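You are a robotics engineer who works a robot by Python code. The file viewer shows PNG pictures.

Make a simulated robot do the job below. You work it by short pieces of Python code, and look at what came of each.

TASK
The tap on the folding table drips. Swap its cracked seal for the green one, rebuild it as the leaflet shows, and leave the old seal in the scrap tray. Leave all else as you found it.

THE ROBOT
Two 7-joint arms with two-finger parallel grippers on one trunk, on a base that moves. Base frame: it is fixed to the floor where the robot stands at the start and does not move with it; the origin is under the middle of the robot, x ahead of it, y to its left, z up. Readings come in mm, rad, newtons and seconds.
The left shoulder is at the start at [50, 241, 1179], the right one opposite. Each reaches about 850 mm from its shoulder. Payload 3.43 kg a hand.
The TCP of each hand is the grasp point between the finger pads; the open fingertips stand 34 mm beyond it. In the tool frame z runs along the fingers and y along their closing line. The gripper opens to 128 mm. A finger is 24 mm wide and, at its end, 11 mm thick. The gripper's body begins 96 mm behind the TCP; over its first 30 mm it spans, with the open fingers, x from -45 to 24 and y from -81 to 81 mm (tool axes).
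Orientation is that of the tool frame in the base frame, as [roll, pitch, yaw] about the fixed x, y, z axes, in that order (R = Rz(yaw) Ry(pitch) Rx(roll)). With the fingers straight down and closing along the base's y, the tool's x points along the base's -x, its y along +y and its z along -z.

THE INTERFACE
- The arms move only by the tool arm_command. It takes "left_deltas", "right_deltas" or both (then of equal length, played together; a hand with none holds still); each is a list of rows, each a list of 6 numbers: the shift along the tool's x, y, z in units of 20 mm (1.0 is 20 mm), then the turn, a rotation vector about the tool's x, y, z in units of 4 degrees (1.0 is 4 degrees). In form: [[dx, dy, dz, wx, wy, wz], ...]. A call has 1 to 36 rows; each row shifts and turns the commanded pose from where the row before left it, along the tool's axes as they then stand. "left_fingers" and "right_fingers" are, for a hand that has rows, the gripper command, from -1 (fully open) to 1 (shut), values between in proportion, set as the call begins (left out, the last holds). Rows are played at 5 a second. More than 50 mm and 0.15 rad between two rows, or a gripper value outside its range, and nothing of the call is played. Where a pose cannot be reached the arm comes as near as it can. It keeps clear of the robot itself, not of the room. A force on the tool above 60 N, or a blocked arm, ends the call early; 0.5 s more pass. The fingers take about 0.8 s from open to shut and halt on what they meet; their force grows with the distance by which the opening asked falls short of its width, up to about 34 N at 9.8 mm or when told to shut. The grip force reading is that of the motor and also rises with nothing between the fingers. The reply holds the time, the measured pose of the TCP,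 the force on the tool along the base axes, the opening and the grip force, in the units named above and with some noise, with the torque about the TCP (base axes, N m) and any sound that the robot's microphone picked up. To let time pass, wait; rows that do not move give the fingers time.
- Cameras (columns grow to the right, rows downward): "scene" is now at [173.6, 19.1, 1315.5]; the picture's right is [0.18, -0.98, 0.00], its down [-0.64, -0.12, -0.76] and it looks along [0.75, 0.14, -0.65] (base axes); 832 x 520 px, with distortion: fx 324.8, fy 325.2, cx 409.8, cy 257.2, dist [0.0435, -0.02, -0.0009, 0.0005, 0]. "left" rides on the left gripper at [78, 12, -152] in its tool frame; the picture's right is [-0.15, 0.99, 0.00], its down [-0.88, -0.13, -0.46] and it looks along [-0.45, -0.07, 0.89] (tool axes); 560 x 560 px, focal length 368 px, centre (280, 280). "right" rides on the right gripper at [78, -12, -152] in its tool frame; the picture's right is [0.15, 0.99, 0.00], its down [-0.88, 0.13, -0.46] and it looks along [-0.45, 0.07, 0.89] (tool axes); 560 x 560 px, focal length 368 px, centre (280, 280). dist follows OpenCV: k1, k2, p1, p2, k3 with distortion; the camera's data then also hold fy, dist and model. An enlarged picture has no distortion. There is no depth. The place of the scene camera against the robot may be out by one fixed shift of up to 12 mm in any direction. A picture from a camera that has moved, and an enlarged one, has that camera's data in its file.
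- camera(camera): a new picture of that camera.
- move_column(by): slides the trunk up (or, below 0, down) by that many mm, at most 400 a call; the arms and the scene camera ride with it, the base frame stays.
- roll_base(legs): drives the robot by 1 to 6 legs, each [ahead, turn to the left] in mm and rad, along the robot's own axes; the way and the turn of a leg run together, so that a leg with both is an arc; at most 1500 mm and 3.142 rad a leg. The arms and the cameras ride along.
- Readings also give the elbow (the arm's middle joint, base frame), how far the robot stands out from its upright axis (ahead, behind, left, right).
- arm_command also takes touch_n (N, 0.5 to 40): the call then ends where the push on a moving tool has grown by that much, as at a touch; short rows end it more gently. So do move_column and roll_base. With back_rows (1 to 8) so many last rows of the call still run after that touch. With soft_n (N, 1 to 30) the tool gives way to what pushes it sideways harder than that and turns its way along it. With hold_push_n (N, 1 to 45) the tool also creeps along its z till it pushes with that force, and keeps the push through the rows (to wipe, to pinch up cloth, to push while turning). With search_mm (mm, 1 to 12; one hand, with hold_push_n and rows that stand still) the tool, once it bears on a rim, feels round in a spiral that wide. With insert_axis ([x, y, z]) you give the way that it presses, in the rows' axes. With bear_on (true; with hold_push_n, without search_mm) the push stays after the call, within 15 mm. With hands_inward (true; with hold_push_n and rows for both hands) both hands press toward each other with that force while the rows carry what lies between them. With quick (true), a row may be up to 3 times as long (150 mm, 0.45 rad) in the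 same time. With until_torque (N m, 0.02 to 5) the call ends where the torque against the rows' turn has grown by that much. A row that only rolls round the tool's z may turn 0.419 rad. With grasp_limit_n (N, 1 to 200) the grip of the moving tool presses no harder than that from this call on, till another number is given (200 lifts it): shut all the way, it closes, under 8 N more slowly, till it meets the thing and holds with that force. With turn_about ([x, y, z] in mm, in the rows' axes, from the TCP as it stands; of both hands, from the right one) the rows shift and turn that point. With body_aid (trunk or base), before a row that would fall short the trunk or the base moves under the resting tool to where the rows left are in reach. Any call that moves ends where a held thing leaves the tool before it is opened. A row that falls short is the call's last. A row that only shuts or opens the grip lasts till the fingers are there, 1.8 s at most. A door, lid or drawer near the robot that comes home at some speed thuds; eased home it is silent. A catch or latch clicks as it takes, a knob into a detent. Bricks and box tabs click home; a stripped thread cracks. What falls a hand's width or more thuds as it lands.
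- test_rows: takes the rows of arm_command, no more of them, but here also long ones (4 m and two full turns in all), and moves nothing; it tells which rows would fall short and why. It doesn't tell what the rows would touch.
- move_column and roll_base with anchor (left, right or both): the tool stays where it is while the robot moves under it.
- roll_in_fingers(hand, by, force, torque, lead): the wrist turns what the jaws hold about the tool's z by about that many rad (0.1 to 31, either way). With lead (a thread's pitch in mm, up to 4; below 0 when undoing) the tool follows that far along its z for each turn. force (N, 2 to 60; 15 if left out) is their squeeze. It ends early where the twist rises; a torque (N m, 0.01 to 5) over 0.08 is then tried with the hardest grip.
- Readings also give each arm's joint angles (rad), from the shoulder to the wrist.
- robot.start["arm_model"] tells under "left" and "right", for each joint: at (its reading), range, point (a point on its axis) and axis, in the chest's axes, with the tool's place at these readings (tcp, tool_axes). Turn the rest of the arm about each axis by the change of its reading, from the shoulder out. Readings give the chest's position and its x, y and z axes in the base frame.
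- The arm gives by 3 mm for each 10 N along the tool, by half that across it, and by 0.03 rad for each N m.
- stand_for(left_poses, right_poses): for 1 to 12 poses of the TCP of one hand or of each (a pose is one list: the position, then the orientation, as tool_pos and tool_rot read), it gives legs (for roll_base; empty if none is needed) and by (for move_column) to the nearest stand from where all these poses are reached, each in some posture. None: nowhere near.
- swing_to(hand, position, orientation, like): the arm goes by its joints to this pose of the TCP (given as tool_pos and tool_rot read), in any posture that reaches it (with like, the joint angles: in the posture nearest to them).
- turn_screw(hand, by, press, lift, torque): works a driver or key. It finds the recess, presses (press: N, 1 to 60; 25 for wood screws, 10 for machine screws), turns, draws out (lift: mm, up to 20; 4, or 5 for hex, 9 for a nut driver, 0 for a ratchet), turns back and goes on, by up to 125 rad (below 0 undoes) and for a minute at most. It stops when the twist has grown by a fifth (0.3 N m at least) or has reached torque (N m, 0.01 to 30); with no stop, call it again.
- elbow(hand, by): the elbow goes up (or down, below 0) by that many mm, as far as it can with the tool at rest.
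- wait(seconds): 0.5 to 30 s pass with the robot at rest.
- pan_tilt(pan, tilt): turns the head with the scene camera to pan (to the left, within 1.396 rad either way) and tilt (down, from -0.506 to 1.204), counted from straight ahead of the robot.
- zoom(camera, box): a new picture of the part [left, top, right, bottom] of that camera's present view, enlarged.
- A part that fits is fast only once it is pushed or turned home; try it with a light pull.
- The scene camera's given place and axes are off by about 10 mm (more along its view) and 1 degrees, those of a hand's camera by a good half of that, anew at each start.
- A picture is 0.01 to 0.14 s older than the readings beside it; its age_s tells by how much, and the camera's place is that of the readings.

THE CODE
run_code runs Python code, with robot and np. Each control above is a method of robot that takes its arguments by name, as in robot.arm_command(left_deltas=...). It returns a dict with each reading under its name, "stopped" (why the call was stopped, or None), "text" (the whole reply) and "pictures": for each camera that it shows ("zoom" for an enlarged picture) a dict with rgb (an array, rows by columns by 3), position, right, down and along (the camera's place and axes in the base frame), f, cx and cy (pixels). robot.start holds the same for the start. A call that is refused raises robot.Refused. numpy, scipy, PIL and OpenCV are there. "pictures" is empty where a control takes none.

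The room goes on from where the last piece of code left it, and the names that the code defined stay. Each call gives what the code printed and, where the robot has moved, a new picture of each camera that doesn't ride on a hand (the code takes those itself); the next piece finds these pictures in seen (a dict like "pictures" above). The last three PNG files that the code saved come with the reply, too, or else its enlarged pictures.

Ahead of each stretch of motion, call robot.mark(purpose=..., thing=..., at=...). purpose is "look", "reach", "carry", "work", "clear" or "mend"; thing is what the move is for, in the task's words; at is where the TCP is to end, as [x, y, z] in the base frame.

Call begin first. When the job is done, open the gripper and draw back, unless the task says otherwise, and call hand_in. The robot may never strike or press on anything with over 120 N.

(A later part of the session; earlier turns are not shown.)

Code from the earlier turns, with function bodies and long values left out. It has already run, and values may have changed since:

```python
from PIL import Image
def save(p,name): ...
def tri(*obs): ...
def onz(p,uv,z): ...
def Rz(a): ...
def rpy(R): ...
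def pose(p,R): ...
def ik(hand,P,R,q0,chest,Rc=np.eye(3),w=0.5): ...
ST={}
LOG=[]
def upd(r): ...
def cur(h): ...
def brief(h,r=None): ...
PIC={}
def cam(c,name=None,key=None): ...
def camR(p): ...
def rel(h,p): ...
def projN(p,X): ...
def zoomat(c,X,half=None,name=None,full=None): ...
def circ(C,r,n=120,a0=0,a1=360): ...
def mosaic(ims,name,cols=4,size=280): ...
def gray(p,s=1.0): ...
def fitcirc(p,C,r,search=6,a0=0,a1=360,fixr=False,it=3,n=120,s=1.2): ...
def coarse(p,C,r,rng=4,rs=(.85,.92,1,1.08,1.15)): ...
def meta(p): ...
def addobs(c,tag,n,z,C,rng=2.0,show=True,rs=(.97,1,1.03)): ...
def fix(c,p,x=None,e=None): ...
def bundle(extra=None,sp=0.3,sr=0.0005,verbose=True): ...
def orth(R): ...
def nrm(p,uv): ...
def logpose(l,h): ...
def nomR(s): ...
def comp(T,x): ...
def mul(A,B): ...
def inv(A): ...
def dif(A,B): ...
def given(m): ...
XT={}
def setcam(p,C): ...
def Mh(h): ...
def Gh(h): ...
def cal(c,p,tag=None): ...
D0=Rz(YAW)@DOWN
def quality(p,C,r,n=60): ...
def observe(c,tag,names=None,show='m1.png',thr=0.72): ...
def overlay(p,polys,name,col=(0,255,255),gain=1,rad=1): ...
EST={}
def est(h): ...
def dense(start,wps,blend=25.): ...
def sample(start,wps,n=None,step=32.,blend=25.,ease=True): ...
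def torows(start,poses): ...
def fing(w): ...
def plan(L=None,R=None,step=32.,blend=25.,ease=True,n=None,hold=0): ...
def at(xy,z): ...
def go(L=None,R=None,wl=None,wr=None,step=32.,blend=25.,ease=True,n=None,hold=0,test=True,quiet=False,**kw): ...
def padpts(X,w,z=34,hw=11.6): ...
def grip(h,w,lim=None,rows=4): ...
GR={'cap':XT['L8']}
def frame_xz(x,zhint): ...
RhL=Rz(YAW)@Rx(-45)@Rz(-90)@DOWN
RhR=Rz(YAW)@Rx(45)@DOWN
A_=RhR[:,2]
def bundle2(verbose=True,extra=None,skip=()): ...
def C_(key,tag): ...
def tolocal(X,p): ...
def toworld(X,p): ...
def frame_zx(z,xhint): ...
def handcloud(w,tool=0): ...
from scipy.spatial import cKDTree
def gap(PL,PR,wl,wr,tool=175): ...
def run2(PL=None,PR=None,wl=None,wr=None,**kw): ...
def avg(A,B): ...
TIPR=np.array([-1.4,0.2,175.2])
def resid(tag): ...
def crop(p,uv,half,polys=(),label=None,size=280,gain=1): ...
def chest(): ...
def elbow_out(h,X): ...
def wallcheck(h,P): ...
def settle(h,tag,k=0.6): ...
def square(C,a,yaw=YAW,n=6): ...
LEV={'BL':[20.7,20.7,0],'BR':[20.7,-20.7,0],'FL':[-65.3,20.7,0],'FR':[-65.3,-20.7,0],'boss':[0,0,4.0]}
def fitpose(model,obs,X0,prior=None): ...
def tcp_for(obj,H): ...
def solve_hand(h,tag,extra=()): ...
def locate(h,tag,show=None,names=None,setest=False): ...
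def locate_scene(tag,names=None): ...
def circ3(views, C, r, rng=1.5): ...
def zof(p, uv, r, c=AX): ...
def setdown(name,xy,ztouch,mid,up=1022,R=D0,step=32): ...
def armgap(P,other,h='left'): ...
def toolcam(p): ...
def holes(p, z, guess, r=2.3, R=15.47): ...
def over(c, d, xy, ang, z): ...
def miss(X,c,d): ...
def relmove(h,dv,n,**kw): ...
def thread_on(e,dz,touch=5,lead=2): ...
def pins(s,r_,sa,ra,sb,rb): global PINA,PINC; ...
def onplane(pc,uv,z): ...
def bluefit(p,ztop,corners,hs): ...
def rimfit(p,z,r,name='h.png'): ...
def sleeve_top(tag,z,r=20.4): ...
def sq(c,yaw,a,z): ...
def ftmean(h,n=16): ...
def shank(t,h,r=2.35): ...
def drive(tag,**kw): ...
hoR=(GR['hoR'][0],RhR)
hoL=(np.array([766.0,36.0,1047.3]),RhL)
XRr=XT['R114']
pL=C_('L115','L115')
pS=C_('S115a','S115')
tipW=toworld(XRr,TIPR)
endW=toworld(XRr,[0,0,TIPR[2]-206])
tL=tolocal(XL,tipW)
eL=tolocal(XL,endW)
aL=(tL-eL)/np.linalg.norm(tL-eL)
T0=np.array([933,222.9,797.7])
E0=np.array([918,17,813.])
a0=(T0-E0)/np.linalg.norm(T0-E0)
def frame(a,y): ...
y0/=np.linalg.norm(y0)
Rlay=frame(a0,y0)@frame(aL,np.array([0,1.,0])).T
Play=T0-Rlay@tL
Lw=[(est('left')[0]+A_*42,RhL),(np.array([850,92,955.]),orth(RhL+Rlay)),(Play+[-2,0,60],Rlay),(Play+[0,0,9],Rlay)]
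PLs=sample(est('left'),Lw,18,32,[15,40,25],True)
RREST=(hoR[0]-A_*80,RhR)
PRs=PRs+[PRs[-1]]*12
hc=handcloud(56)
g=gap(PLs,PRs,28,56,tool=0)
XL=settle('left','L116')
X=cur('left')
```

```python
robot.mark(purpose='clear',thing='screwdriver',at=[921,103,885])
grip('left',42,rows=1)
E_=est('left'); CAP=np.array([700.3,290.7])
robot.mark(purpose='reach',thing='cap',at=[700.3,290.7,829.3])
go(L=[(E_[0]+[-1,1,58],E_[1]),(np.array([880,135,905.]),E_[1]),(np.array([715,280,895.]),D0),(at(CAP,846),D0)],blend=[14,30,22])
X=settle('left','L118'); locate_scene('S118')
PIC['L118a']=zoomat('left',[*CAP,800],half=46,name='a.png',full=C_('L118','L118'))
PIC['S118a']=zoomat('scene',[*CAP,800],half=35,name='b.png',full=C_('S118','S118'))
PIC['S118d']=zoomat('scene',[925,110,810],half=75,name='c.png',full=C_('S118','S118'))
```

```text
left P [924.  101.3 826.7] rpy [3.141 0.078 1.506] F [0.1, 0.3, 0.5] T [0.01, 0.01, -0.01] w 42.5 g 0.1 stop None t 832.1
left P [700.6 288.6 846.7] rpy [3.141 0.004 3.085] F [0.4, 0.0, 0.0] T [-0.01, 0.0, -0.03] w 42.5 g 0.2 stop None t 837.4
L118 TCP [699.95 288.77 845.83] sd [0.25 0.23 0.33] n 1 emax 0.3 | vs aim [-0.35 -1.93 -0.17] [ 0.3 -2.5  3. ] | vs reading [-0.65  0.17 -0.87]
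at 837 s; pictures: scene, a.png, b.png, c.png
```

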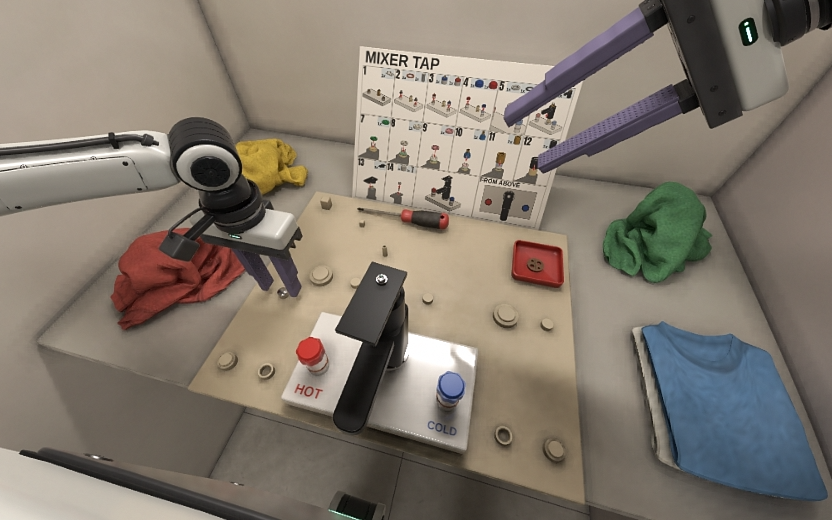

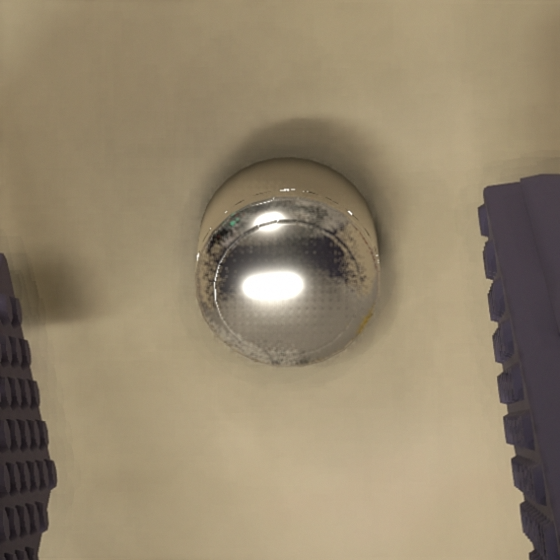

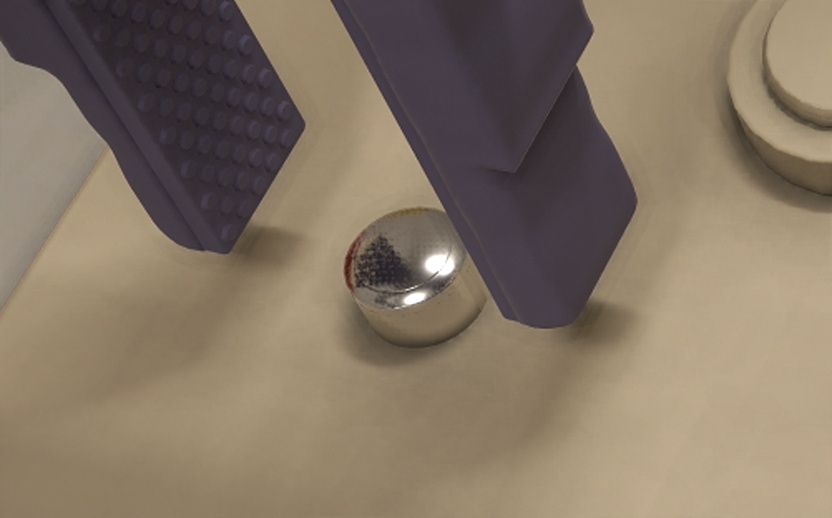

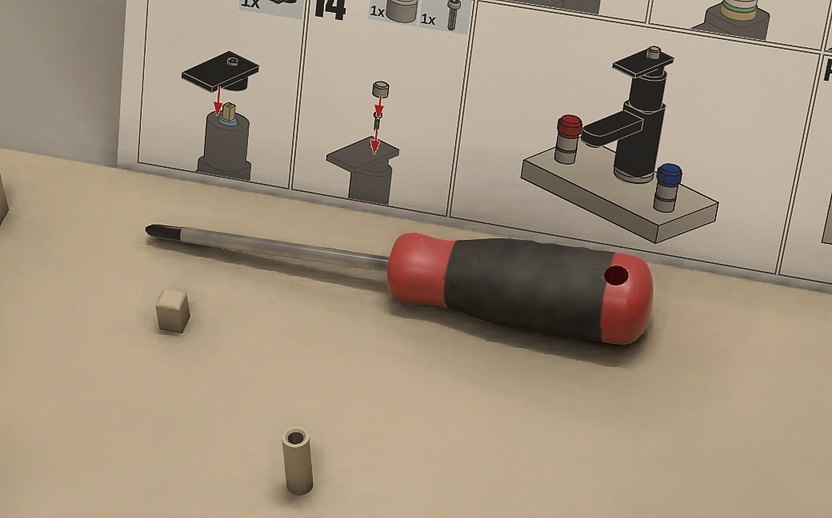

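```python
pL=C_('L118a','L118'); pS=C_('S118a','S118')
c1=fitcirc(pL,np.array([700.3,290.7,792.3]),8.7,a0=110,a1=250,search=8,fixr=True); print(c1)
print(onz(pL,(288,281),802.3), tri((pL,(288,283)),(pS,(407,259))))
C=np.array(c1[0][:2])
overlay(pL,[circ([*C,792.3],8.7,50),circ([*C,802.3],8.7,50)],'a.png')
```

```text
(array([699.594, 291.268, 792.3  ]), 8.7, 0.1946945758412773)
[699.5 291.3 802.3] (array([699.2, 291.4, 803.3]), [0.1, 0.1])
at 837 s; pictures: a.png
```

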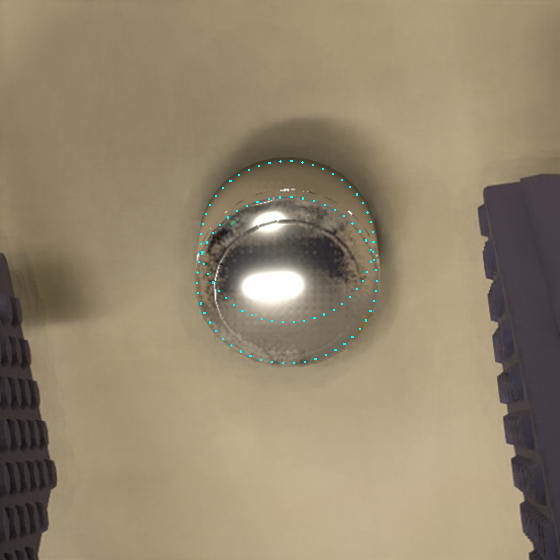

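```python
E_=est('left')
go(L=[(np.array([699.6,291.2,828.6]),E_[1])],n=4,wl=30)
X=locate('left','L119'); print(X[0])
PIC['L119a']=zoomat('left',[*CAP,800],half=46,name='a.png',full=C_('L119','L119'))
print(fitcirc(C_('L119a','L119'),np.array([699.6,291.3,792.3]),8.7,a0=110,a1=250,search=8,fixr=True))
```

```text
left P [701.2 290.4 828.9] rpy [3.141 0.004 3.085] F [-0.1, -0.3, -1.3] T [0.0, 0.02, 0.01] w 30.3 g 0.2 stop None t 838.6
L119 TCP [701.08 291.04 828.47] sd [0.26 0.24 0.32] n 1 emax 0.3 | vs aim [ 1.48 -0.16 -0.13] [ 2.2 -0.6  1.4] | vs reading [-0.12  0.64 -0.43]
[701.075 291.044 828.475]
(array([699.344, 291.6  , 792.3  ]), 8.7, 0.3641788323543815)
at 839 s; pictures: scene, a.png
```

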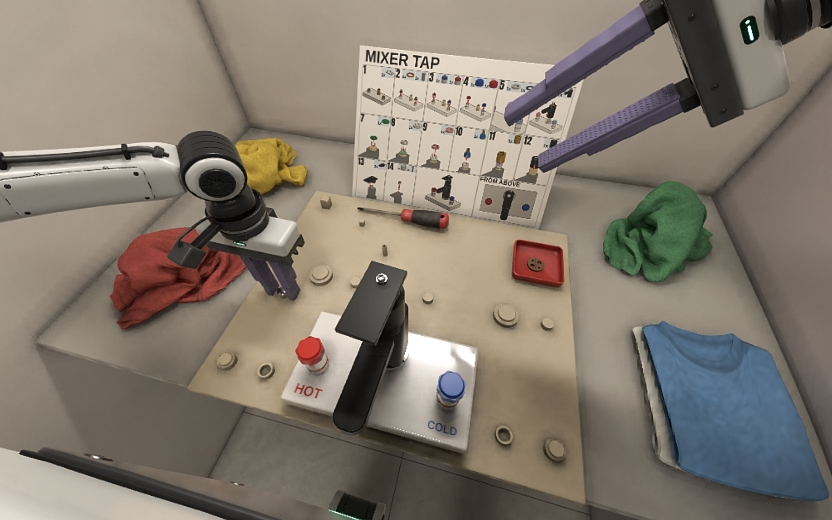

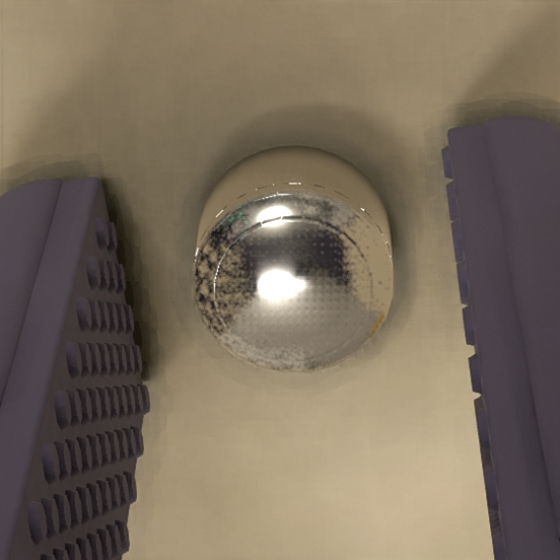

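```python
grip('left',0,rows=1)
assert 15<ST['left_gripper_width']<19
XG=locate('left','L120'); PIC['L120a']=zoomat('left',[*CAP,800],half=46,full=C_('L120','L120'))
cg=fitcirc(C_('L120a','L120'),np.array([699.4,291.1,792.3]),8.7,a0=125,a1=235,search=6,fixr=True); print(cg)
CAPL=tolocal(XG,cg[0]); print('cap in hand',CAPL)
BOSS=np.array([618.8,76.3]); Pc=at(BOSS,1024.5)-D0@CAPL
robot.mark(purpose='carry',thing='cap',at=[round(float(v),1) for v in Pc-[0,0,11.2]])
E_=est('left')
go(L=[(E_[0]+[0,0,60],D0),(np.array([680,215,1060.]),D0),(Pc+[0,0,24],D0),(Pc,D0)],blend=[30,60,16])
X=locate('left','L121'); locate_scene('S121')
print('cap',toworld(X,CAPL))
PIC['L121a']=zoomat('left',[618.8,76.3,1024],half=40,name='a.png',full=C_('L121','L121'))
PIC['S121a']=zoomat('scene',[618.8,76.3,1024],half=35,name='b.png',full=C_('S121','S121'))
save(PIC['L120a'],'c.png')
```

```text
left P [701.1 290.5 829. ] rpy [3.141 0.004 3.085] F [0.6, -0.1, -0.2] T [-0.01, -0.01, -0.02] w 17.0 g 33.7 stop None t 839.3
L120 TCP [700.91 290.97 828.6 ] sd [0.26 0.24 0.32] n 1 emax 0.2 | vs aim [ 1.31 -0.23 -0.  ] [ 2.  -0.5  1.4] | vs reading [-0.19  0.47 -0.4 ]
(array([699.453, 290.953, 792.3  ]), 8.7, 0.42725747223049304)
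cap in hand [ 1.509 -0.183 36.295]
left P [ 619.5   75.6 1062.4] rpy [3.141 0.002 3.085] F [0.5, 0.3, 0.4] T [0.04, 0.03, 0.0] w 17.0 g 33.6 stop None t 843.3
L121 TCP [ 619.94   76.42 1062.56] sd [0.12 0.12 0.07] n 10 emax 0.9 | vs aim [-0.38  0.03  1.77] [ 2.3 -1.3  2.8] | vs reading [0.44 0.82 0.16]
cap [ 618.465   76.406 1026.263]
at 843 s; pictures: scene, a.png, b.png, c.png
```

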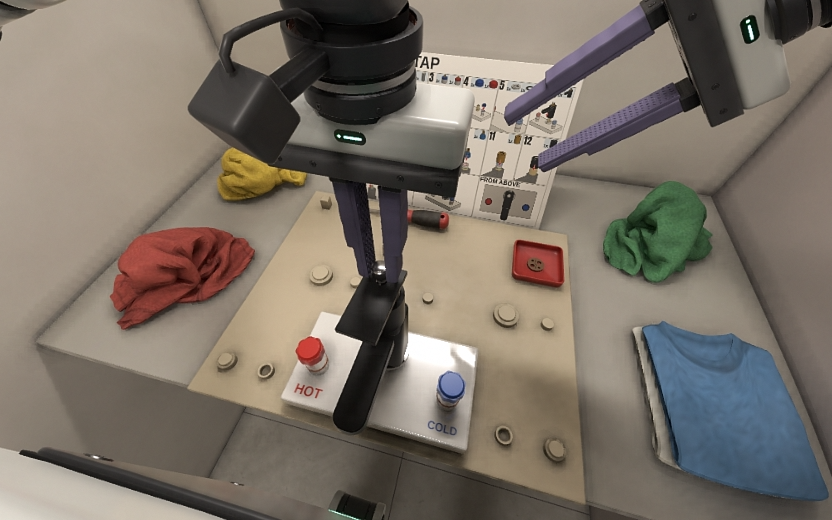

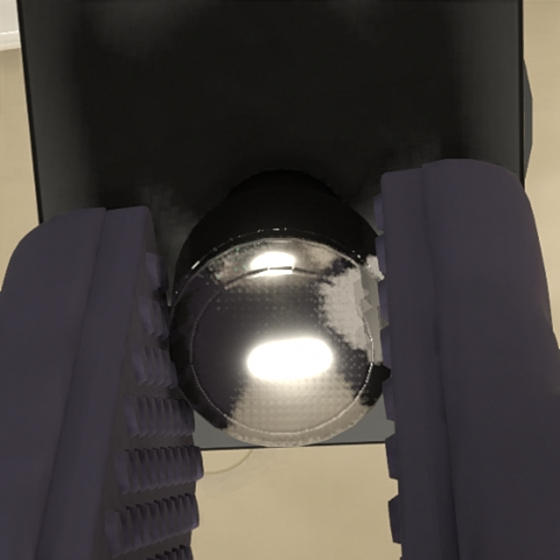

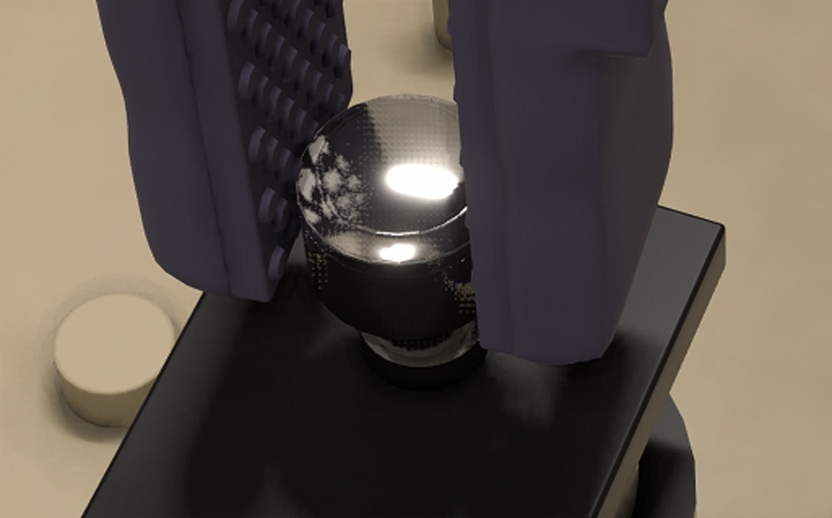

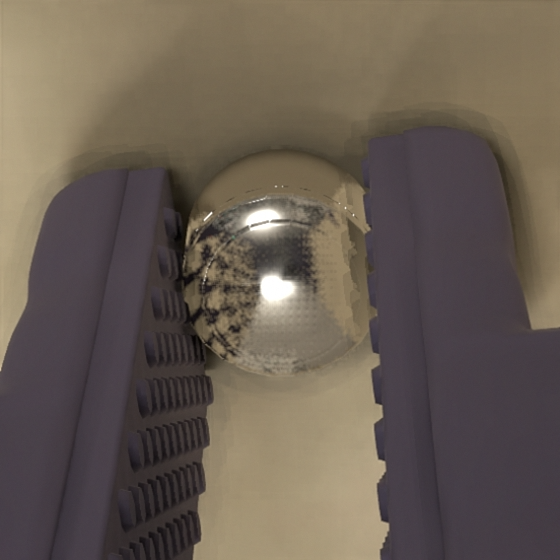

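```python
pL=C_('L121a','L121'); pS=C_('S121a','S121')
cb=toworld(XT['L121'],CAPL)
b=fitcirc(C_('S114t','S114'),np.array([618.8,76.3,1017.0]),5.85,search=4,a0=100,a1=260,fixr=True); print('boss',b)
print('boss 113',fitcirc(C_('S113a','S113'),np.array([618.8,76.3,1017.0]),5.85,search=4,a0=70,a1=290,fixr=True), fitcirc(C_('L113a','L113'),np.array([618.8,76.3,1017.0]),5.85,search=4,a0=0,a1=180,fixr=True))
ims=[crop(p,projN(p,cb)[0],180,[projN(p,circ(cb,8.7,50)),projN(p,circ(cb+[0,0,10],8.7,50)),projN(p,circ([618.8,76.3,1017],5.85,40))],size=700,gain=2.2) for p in(pL,pS)]
mosaic(ims,'a.png',cols=2,size=700)
```

```text
boss (array([ 619.089,   76.258, 1017.   ]), 5.85, 0.24726234256349183)
boss 113 (array([ 619.085,   76.366, 1017.   ]), 5.85, 0.24135407410897228) (array([ 619.116,   76.238, 1017.   ]), 5.85, 0.23236876459955025)
at 843 s; pictures: a.png
```

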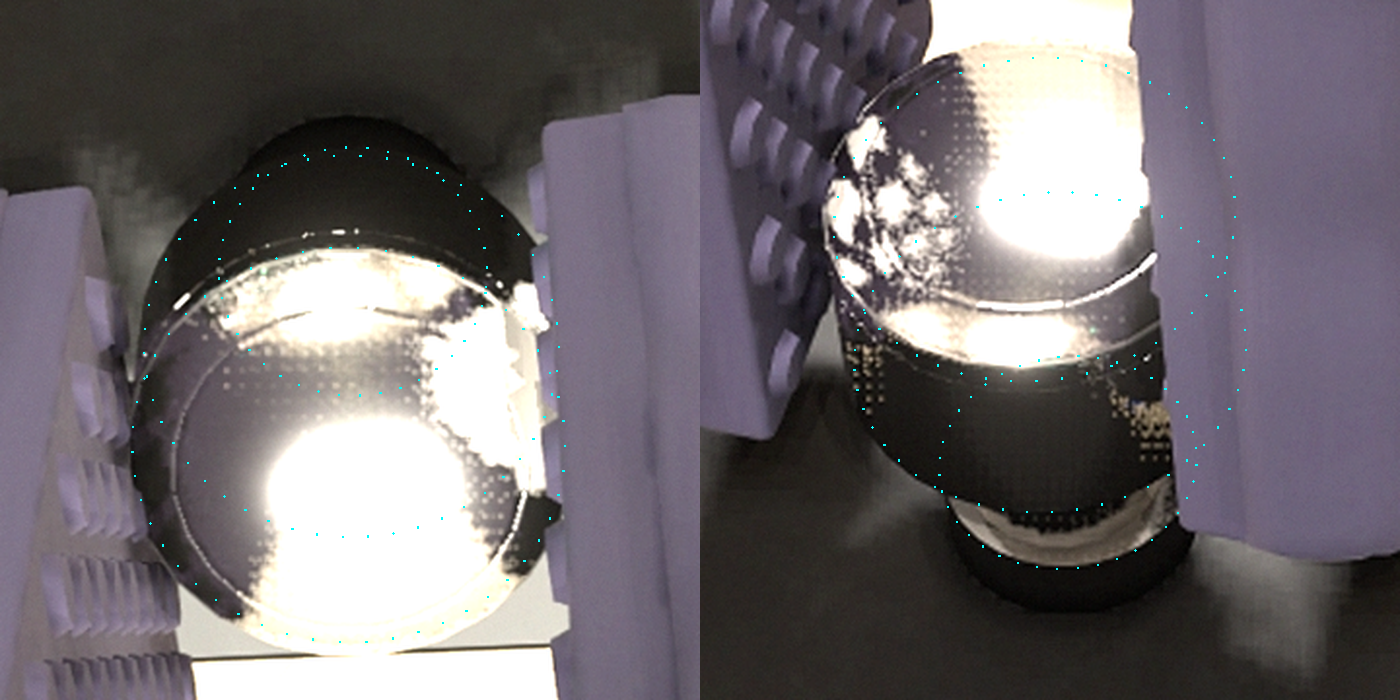

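```python
EST['left']=XT['L121']
r=thread_on(np.array([-0.35,-0.1]),-13.5,touch=4)
X=locate('left','L122'); locate_scene('S122')
print('cap',toworld(X,CAPL))
PIC['S122a']=zoomat('scene',[618.8,76.3,1020],half=35,name='b.png',full=C_('S122','S122'))
```

```text
left P [ 620.4   76.7 1050.9] rpy [3.141 0.002 3.085] F [-0.3, 0.4, -0.6] T [0.0, 0.07, 0.03] w 17.0 g 34.0 stop stopped in row 8 (left hand): the force on the tool changed by as much as was asked; the commanded pose now lies on the row's line, as far along as the tool got t 845.6
heard snap
L122 TCP [ 620.76   76.24 1049.49] sd [0.11 0.12 0.07] n 10 emax 0.8 | vs aim [ 0.36 -0.46 -1.41] [1.4 1.9 0.8] | vs reading [ 0.36 -0.46 -1.41]
cap [ 619.243   76.211 1013.191]
at 846 s; pictures: scene, b.png
```

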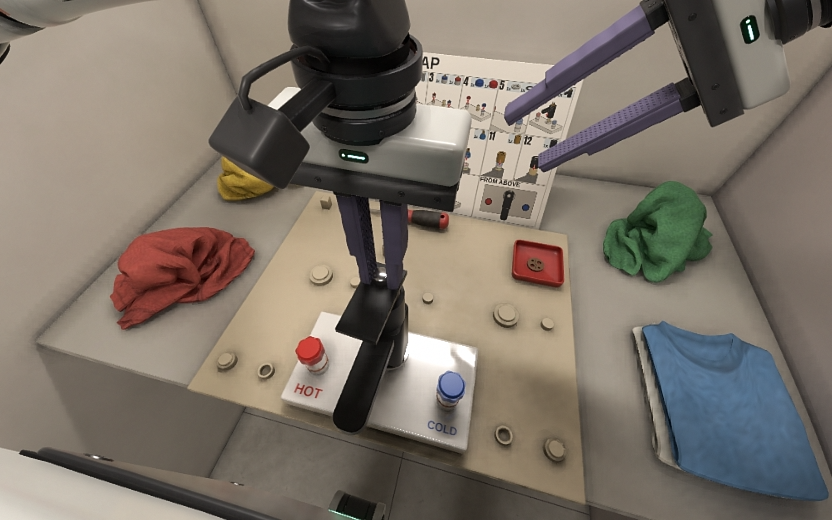

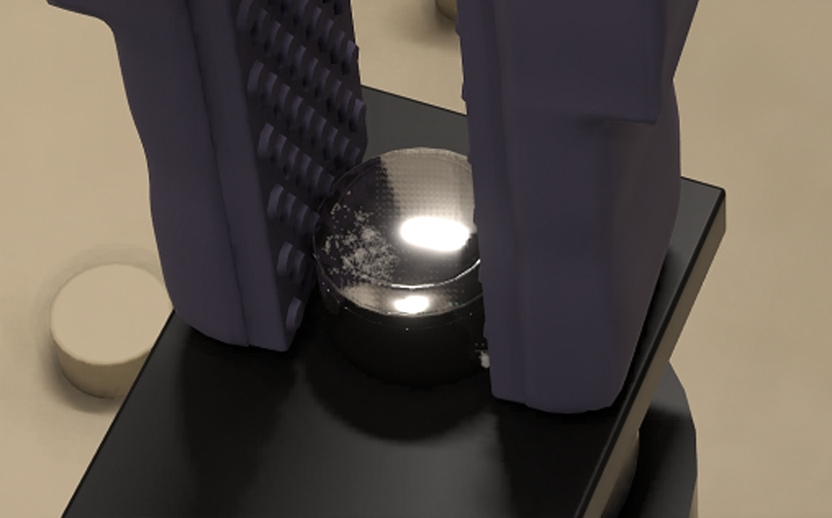

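```python
robot.mark(purpose='work',thing='cap',at=[620.7,76.2,1050])
r=relmove('left',[0,0,2.0],8,touch_n=1.5); print(r.get('heard'))
X=locate('left','L123'); print('cap',toworld(X,CAPL))
r2=upd(robot.wait(seconds=0.5)); print(r2['left_mean force'],r2.get('heard'))
PIC['S123a']=zoomat('scene',[618.8,76.3,1020],half=35,name='b.png',full=C_('S122','S122'))
```

```text
left P [ 620.7   76.8 1051. ] rpy [ 3.14  -0.002  3.086] F [-2.0, -0.3, -1.0] T [-0.03, 0.06, -0.01] w 17.0 g 33.8 stop stopped in row 3 (left hand): the force on the tool changed by as much as was asked; the commanded pose now lies on the row's line, as far along as the tool got t 846.7
None
L123 TCP [ 621.11   76.25 1049.62] sd [0.13 0.14 0.08] n 9 emax 0.6 | vs aim [ 0.41 -0.55 -1.38] [ 0.  -1.  -0.1] | vs reading [ 0.41 -0.55 -1.38]
cap [ 619.56    76.211 1013.322]
[-1.24, -0.26, -0.68] None
at 847 s; pictures: scene, b.png
```

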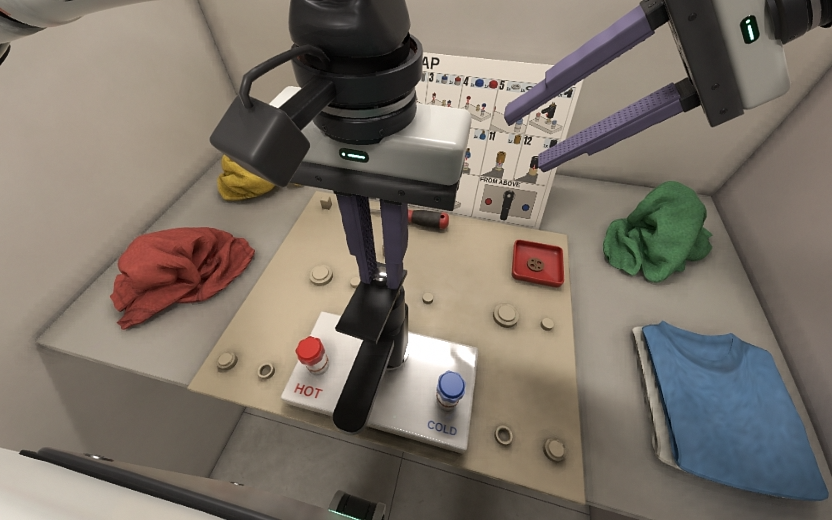

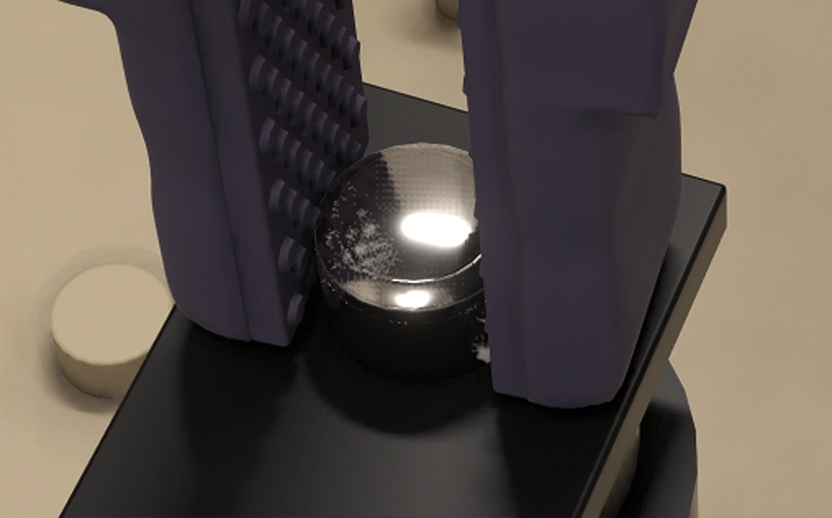

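```python
robot.mark(purpose='clear',thing='cap',at=[600,215,1120])
grip('left',50,rows=1)
E_=cur('left'); EST.pop('left',None)
go(L=[(E_[0]+[0,0,45],D0),(np.array([600,215,1120.]),D0)],blend=[22],wl=70)
print([l.get('heard') for l in LOG[-3:]])
X=locate('left','L124'); locate_scene('S124')
PIC['S124a']=zoomat('scene',[590,76,950],half=150,name='a.png',full=C_('S124','S124'))
PIC['S124c']=zoomat('scene',[618.8,76.3,1020],half=35,name='b.png',full=C_('S124','S124'))
PIC['L124a']=zoomat('left',[610,76,970],half=110,name='c.png',full=C_('L124','L124'))
```

```text
left P [ 623.5   76.9 1048.5] rpy [ 3.14  -0.004  3.086] F [-0.1, -0.3, -0.6] T [-0.01, 0.01, 0.01] w 50.3 g 0.0 stop None t 848.0
left P [ 598.8  212.6 1122.4] rpy [-3.135  0.002  3.086] F [-0.2, 0.2, -1.1] T [0.0, -0.03, -0.01] w 70.1 g 0.0 stop None t 850.2
[None, None, None]
L124 TCP [ 598.65  212.53 1122.09] sd [0.18 0.16 0.16] n 8 emax 1.2 | vs aim [-1.35 -2.47  2.09] [-5.4 -1.6  4.2] | vs reading [-0.15 -0.07 -0.31]
at 850 s; pictures: scene, a.png, b.png, c.png
```

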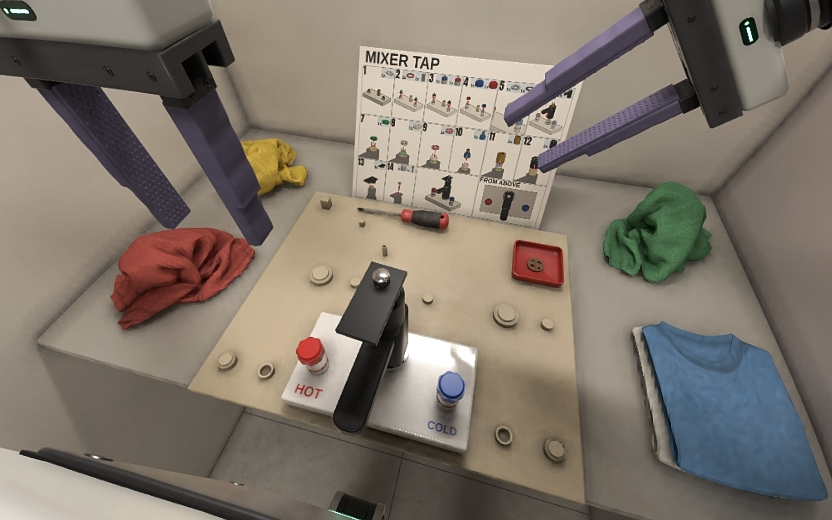

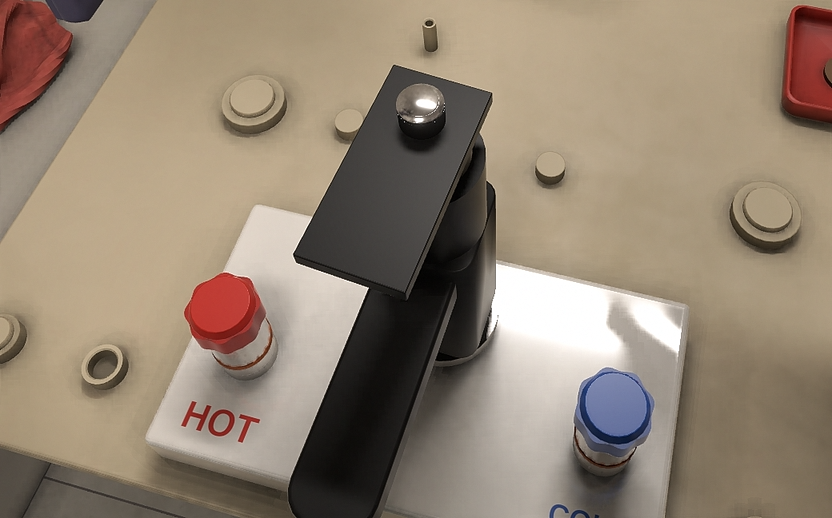

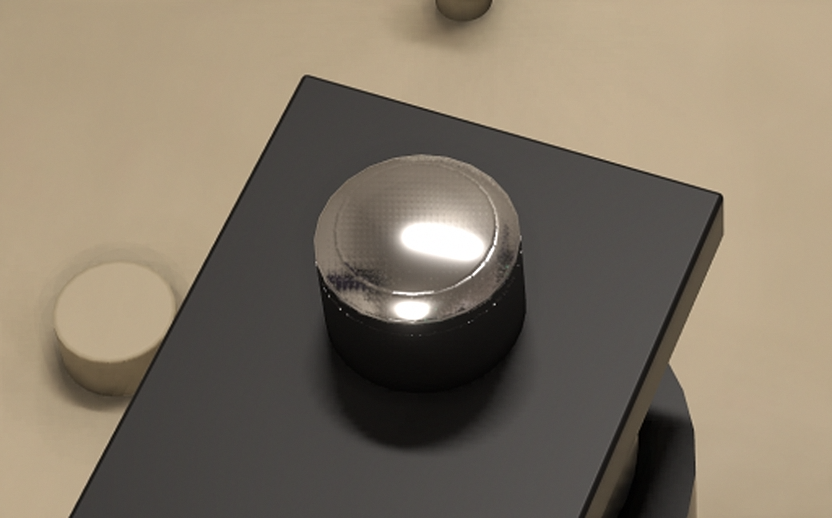

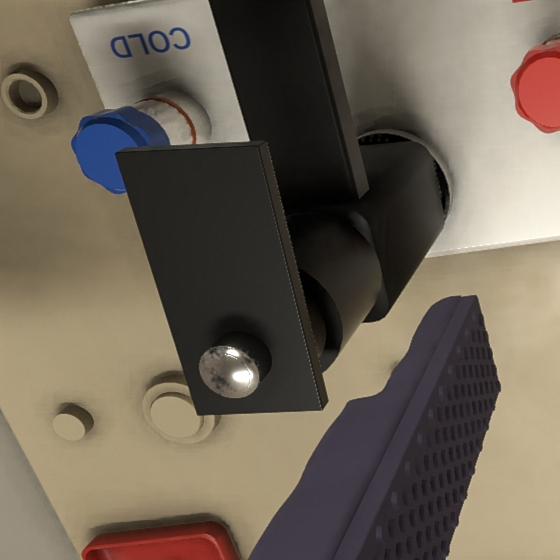

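```python
pL=C_('L124a','L124'); pS=C_('S124a','S124'); pc=C_('S124c','S124')
Xl=fitpose(LEV,[(pL,'FR',(117,152)),(pL,'FL',(266,145)),(pL,'BR',(196,414)),(pL,'BL',(322,409)),(pS,'FL',(295,253)),(pS,'FR',(408,292)),(pc,'BL',(305,76)),(pc,'BR',(722,196))],(np.array([619,76,1013.]),Rz(-9)))
print('cap top',tri((pL,(229,372)),(pc,(417,230))))
print('cap rim',fitcirc(pc,np.array([619.1,76.3,1013.2]),8.7,a0=130,a1=230,search=5,fixr=True))
locate('right','R124')
t=zoomat('scene',[850,-150,800],half=45,full=C_('S124','S124'))
b=zoomat('scene',[612,76,835],half=45,full=C_('S124','S124'))
bl=zoomat('left',[612,86,835],half=50,full=C_('L124','L124'))
I=lambda p: Image.fromarray(np.asarray(p['rgb']).astype(np.uint8))
M=Image.new('RGB',(1664,1040)); M.paste(I(PIC['S3']),(0,0)); M.paste(I(PIC['S124']),(832,0)); M.paste(I(t),(0,520)); M.paste(I(b),(832,520)); M.save('a.png'); save(bl,'b.png')
print(ST['left_gripper_width'],ST['right_gripper_width'],ST['right_contact_force'],ST['right_elbow'])
```

```text
pose [ 618.81   76.27 1012.51] [-0.52 -1.32 -8.9 ] rms 1.87
cap top (array([ 618.8,   76.4, 1024.8]), [0.4, 0.4])
cap rim (array([ 618.58 ,   76.223, 1013.2  ]), 8.7, 0.1804613843873201)
R124 TCP [ 759.33  -72.82 1125.66] sd [0.27 0.28 0.33] n 3 emax 0.4 | vs aim [ 1.17  2.41 -0.27] [ 2.8 -3.6  1.2] | vs reading [-0.27  1.18  0.16]
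70.1 55.7 [0.8, -0.5, -0.5] [549.6, -446.1, 1206.7]
at 850 s; pictures: a.png, b.png
```

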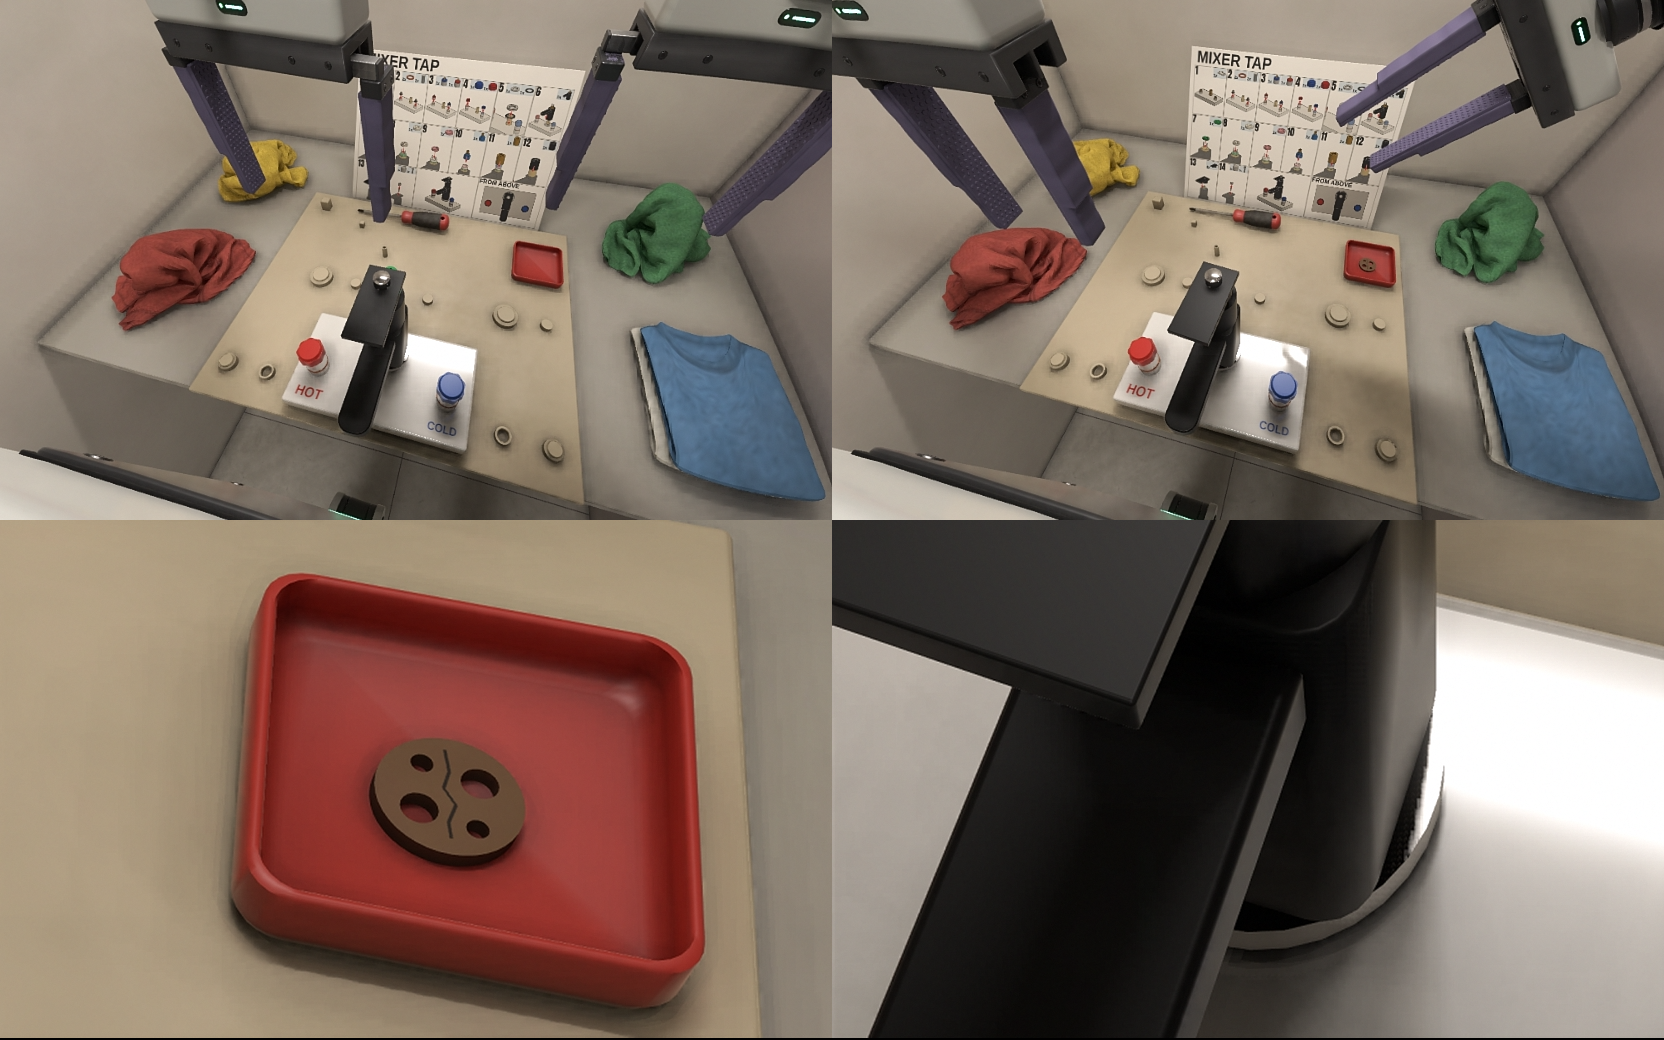

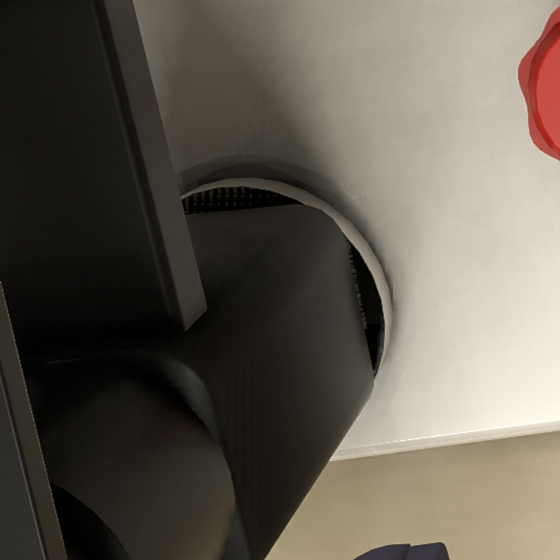

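Request:
hand_in()

```text
Handed in.
```

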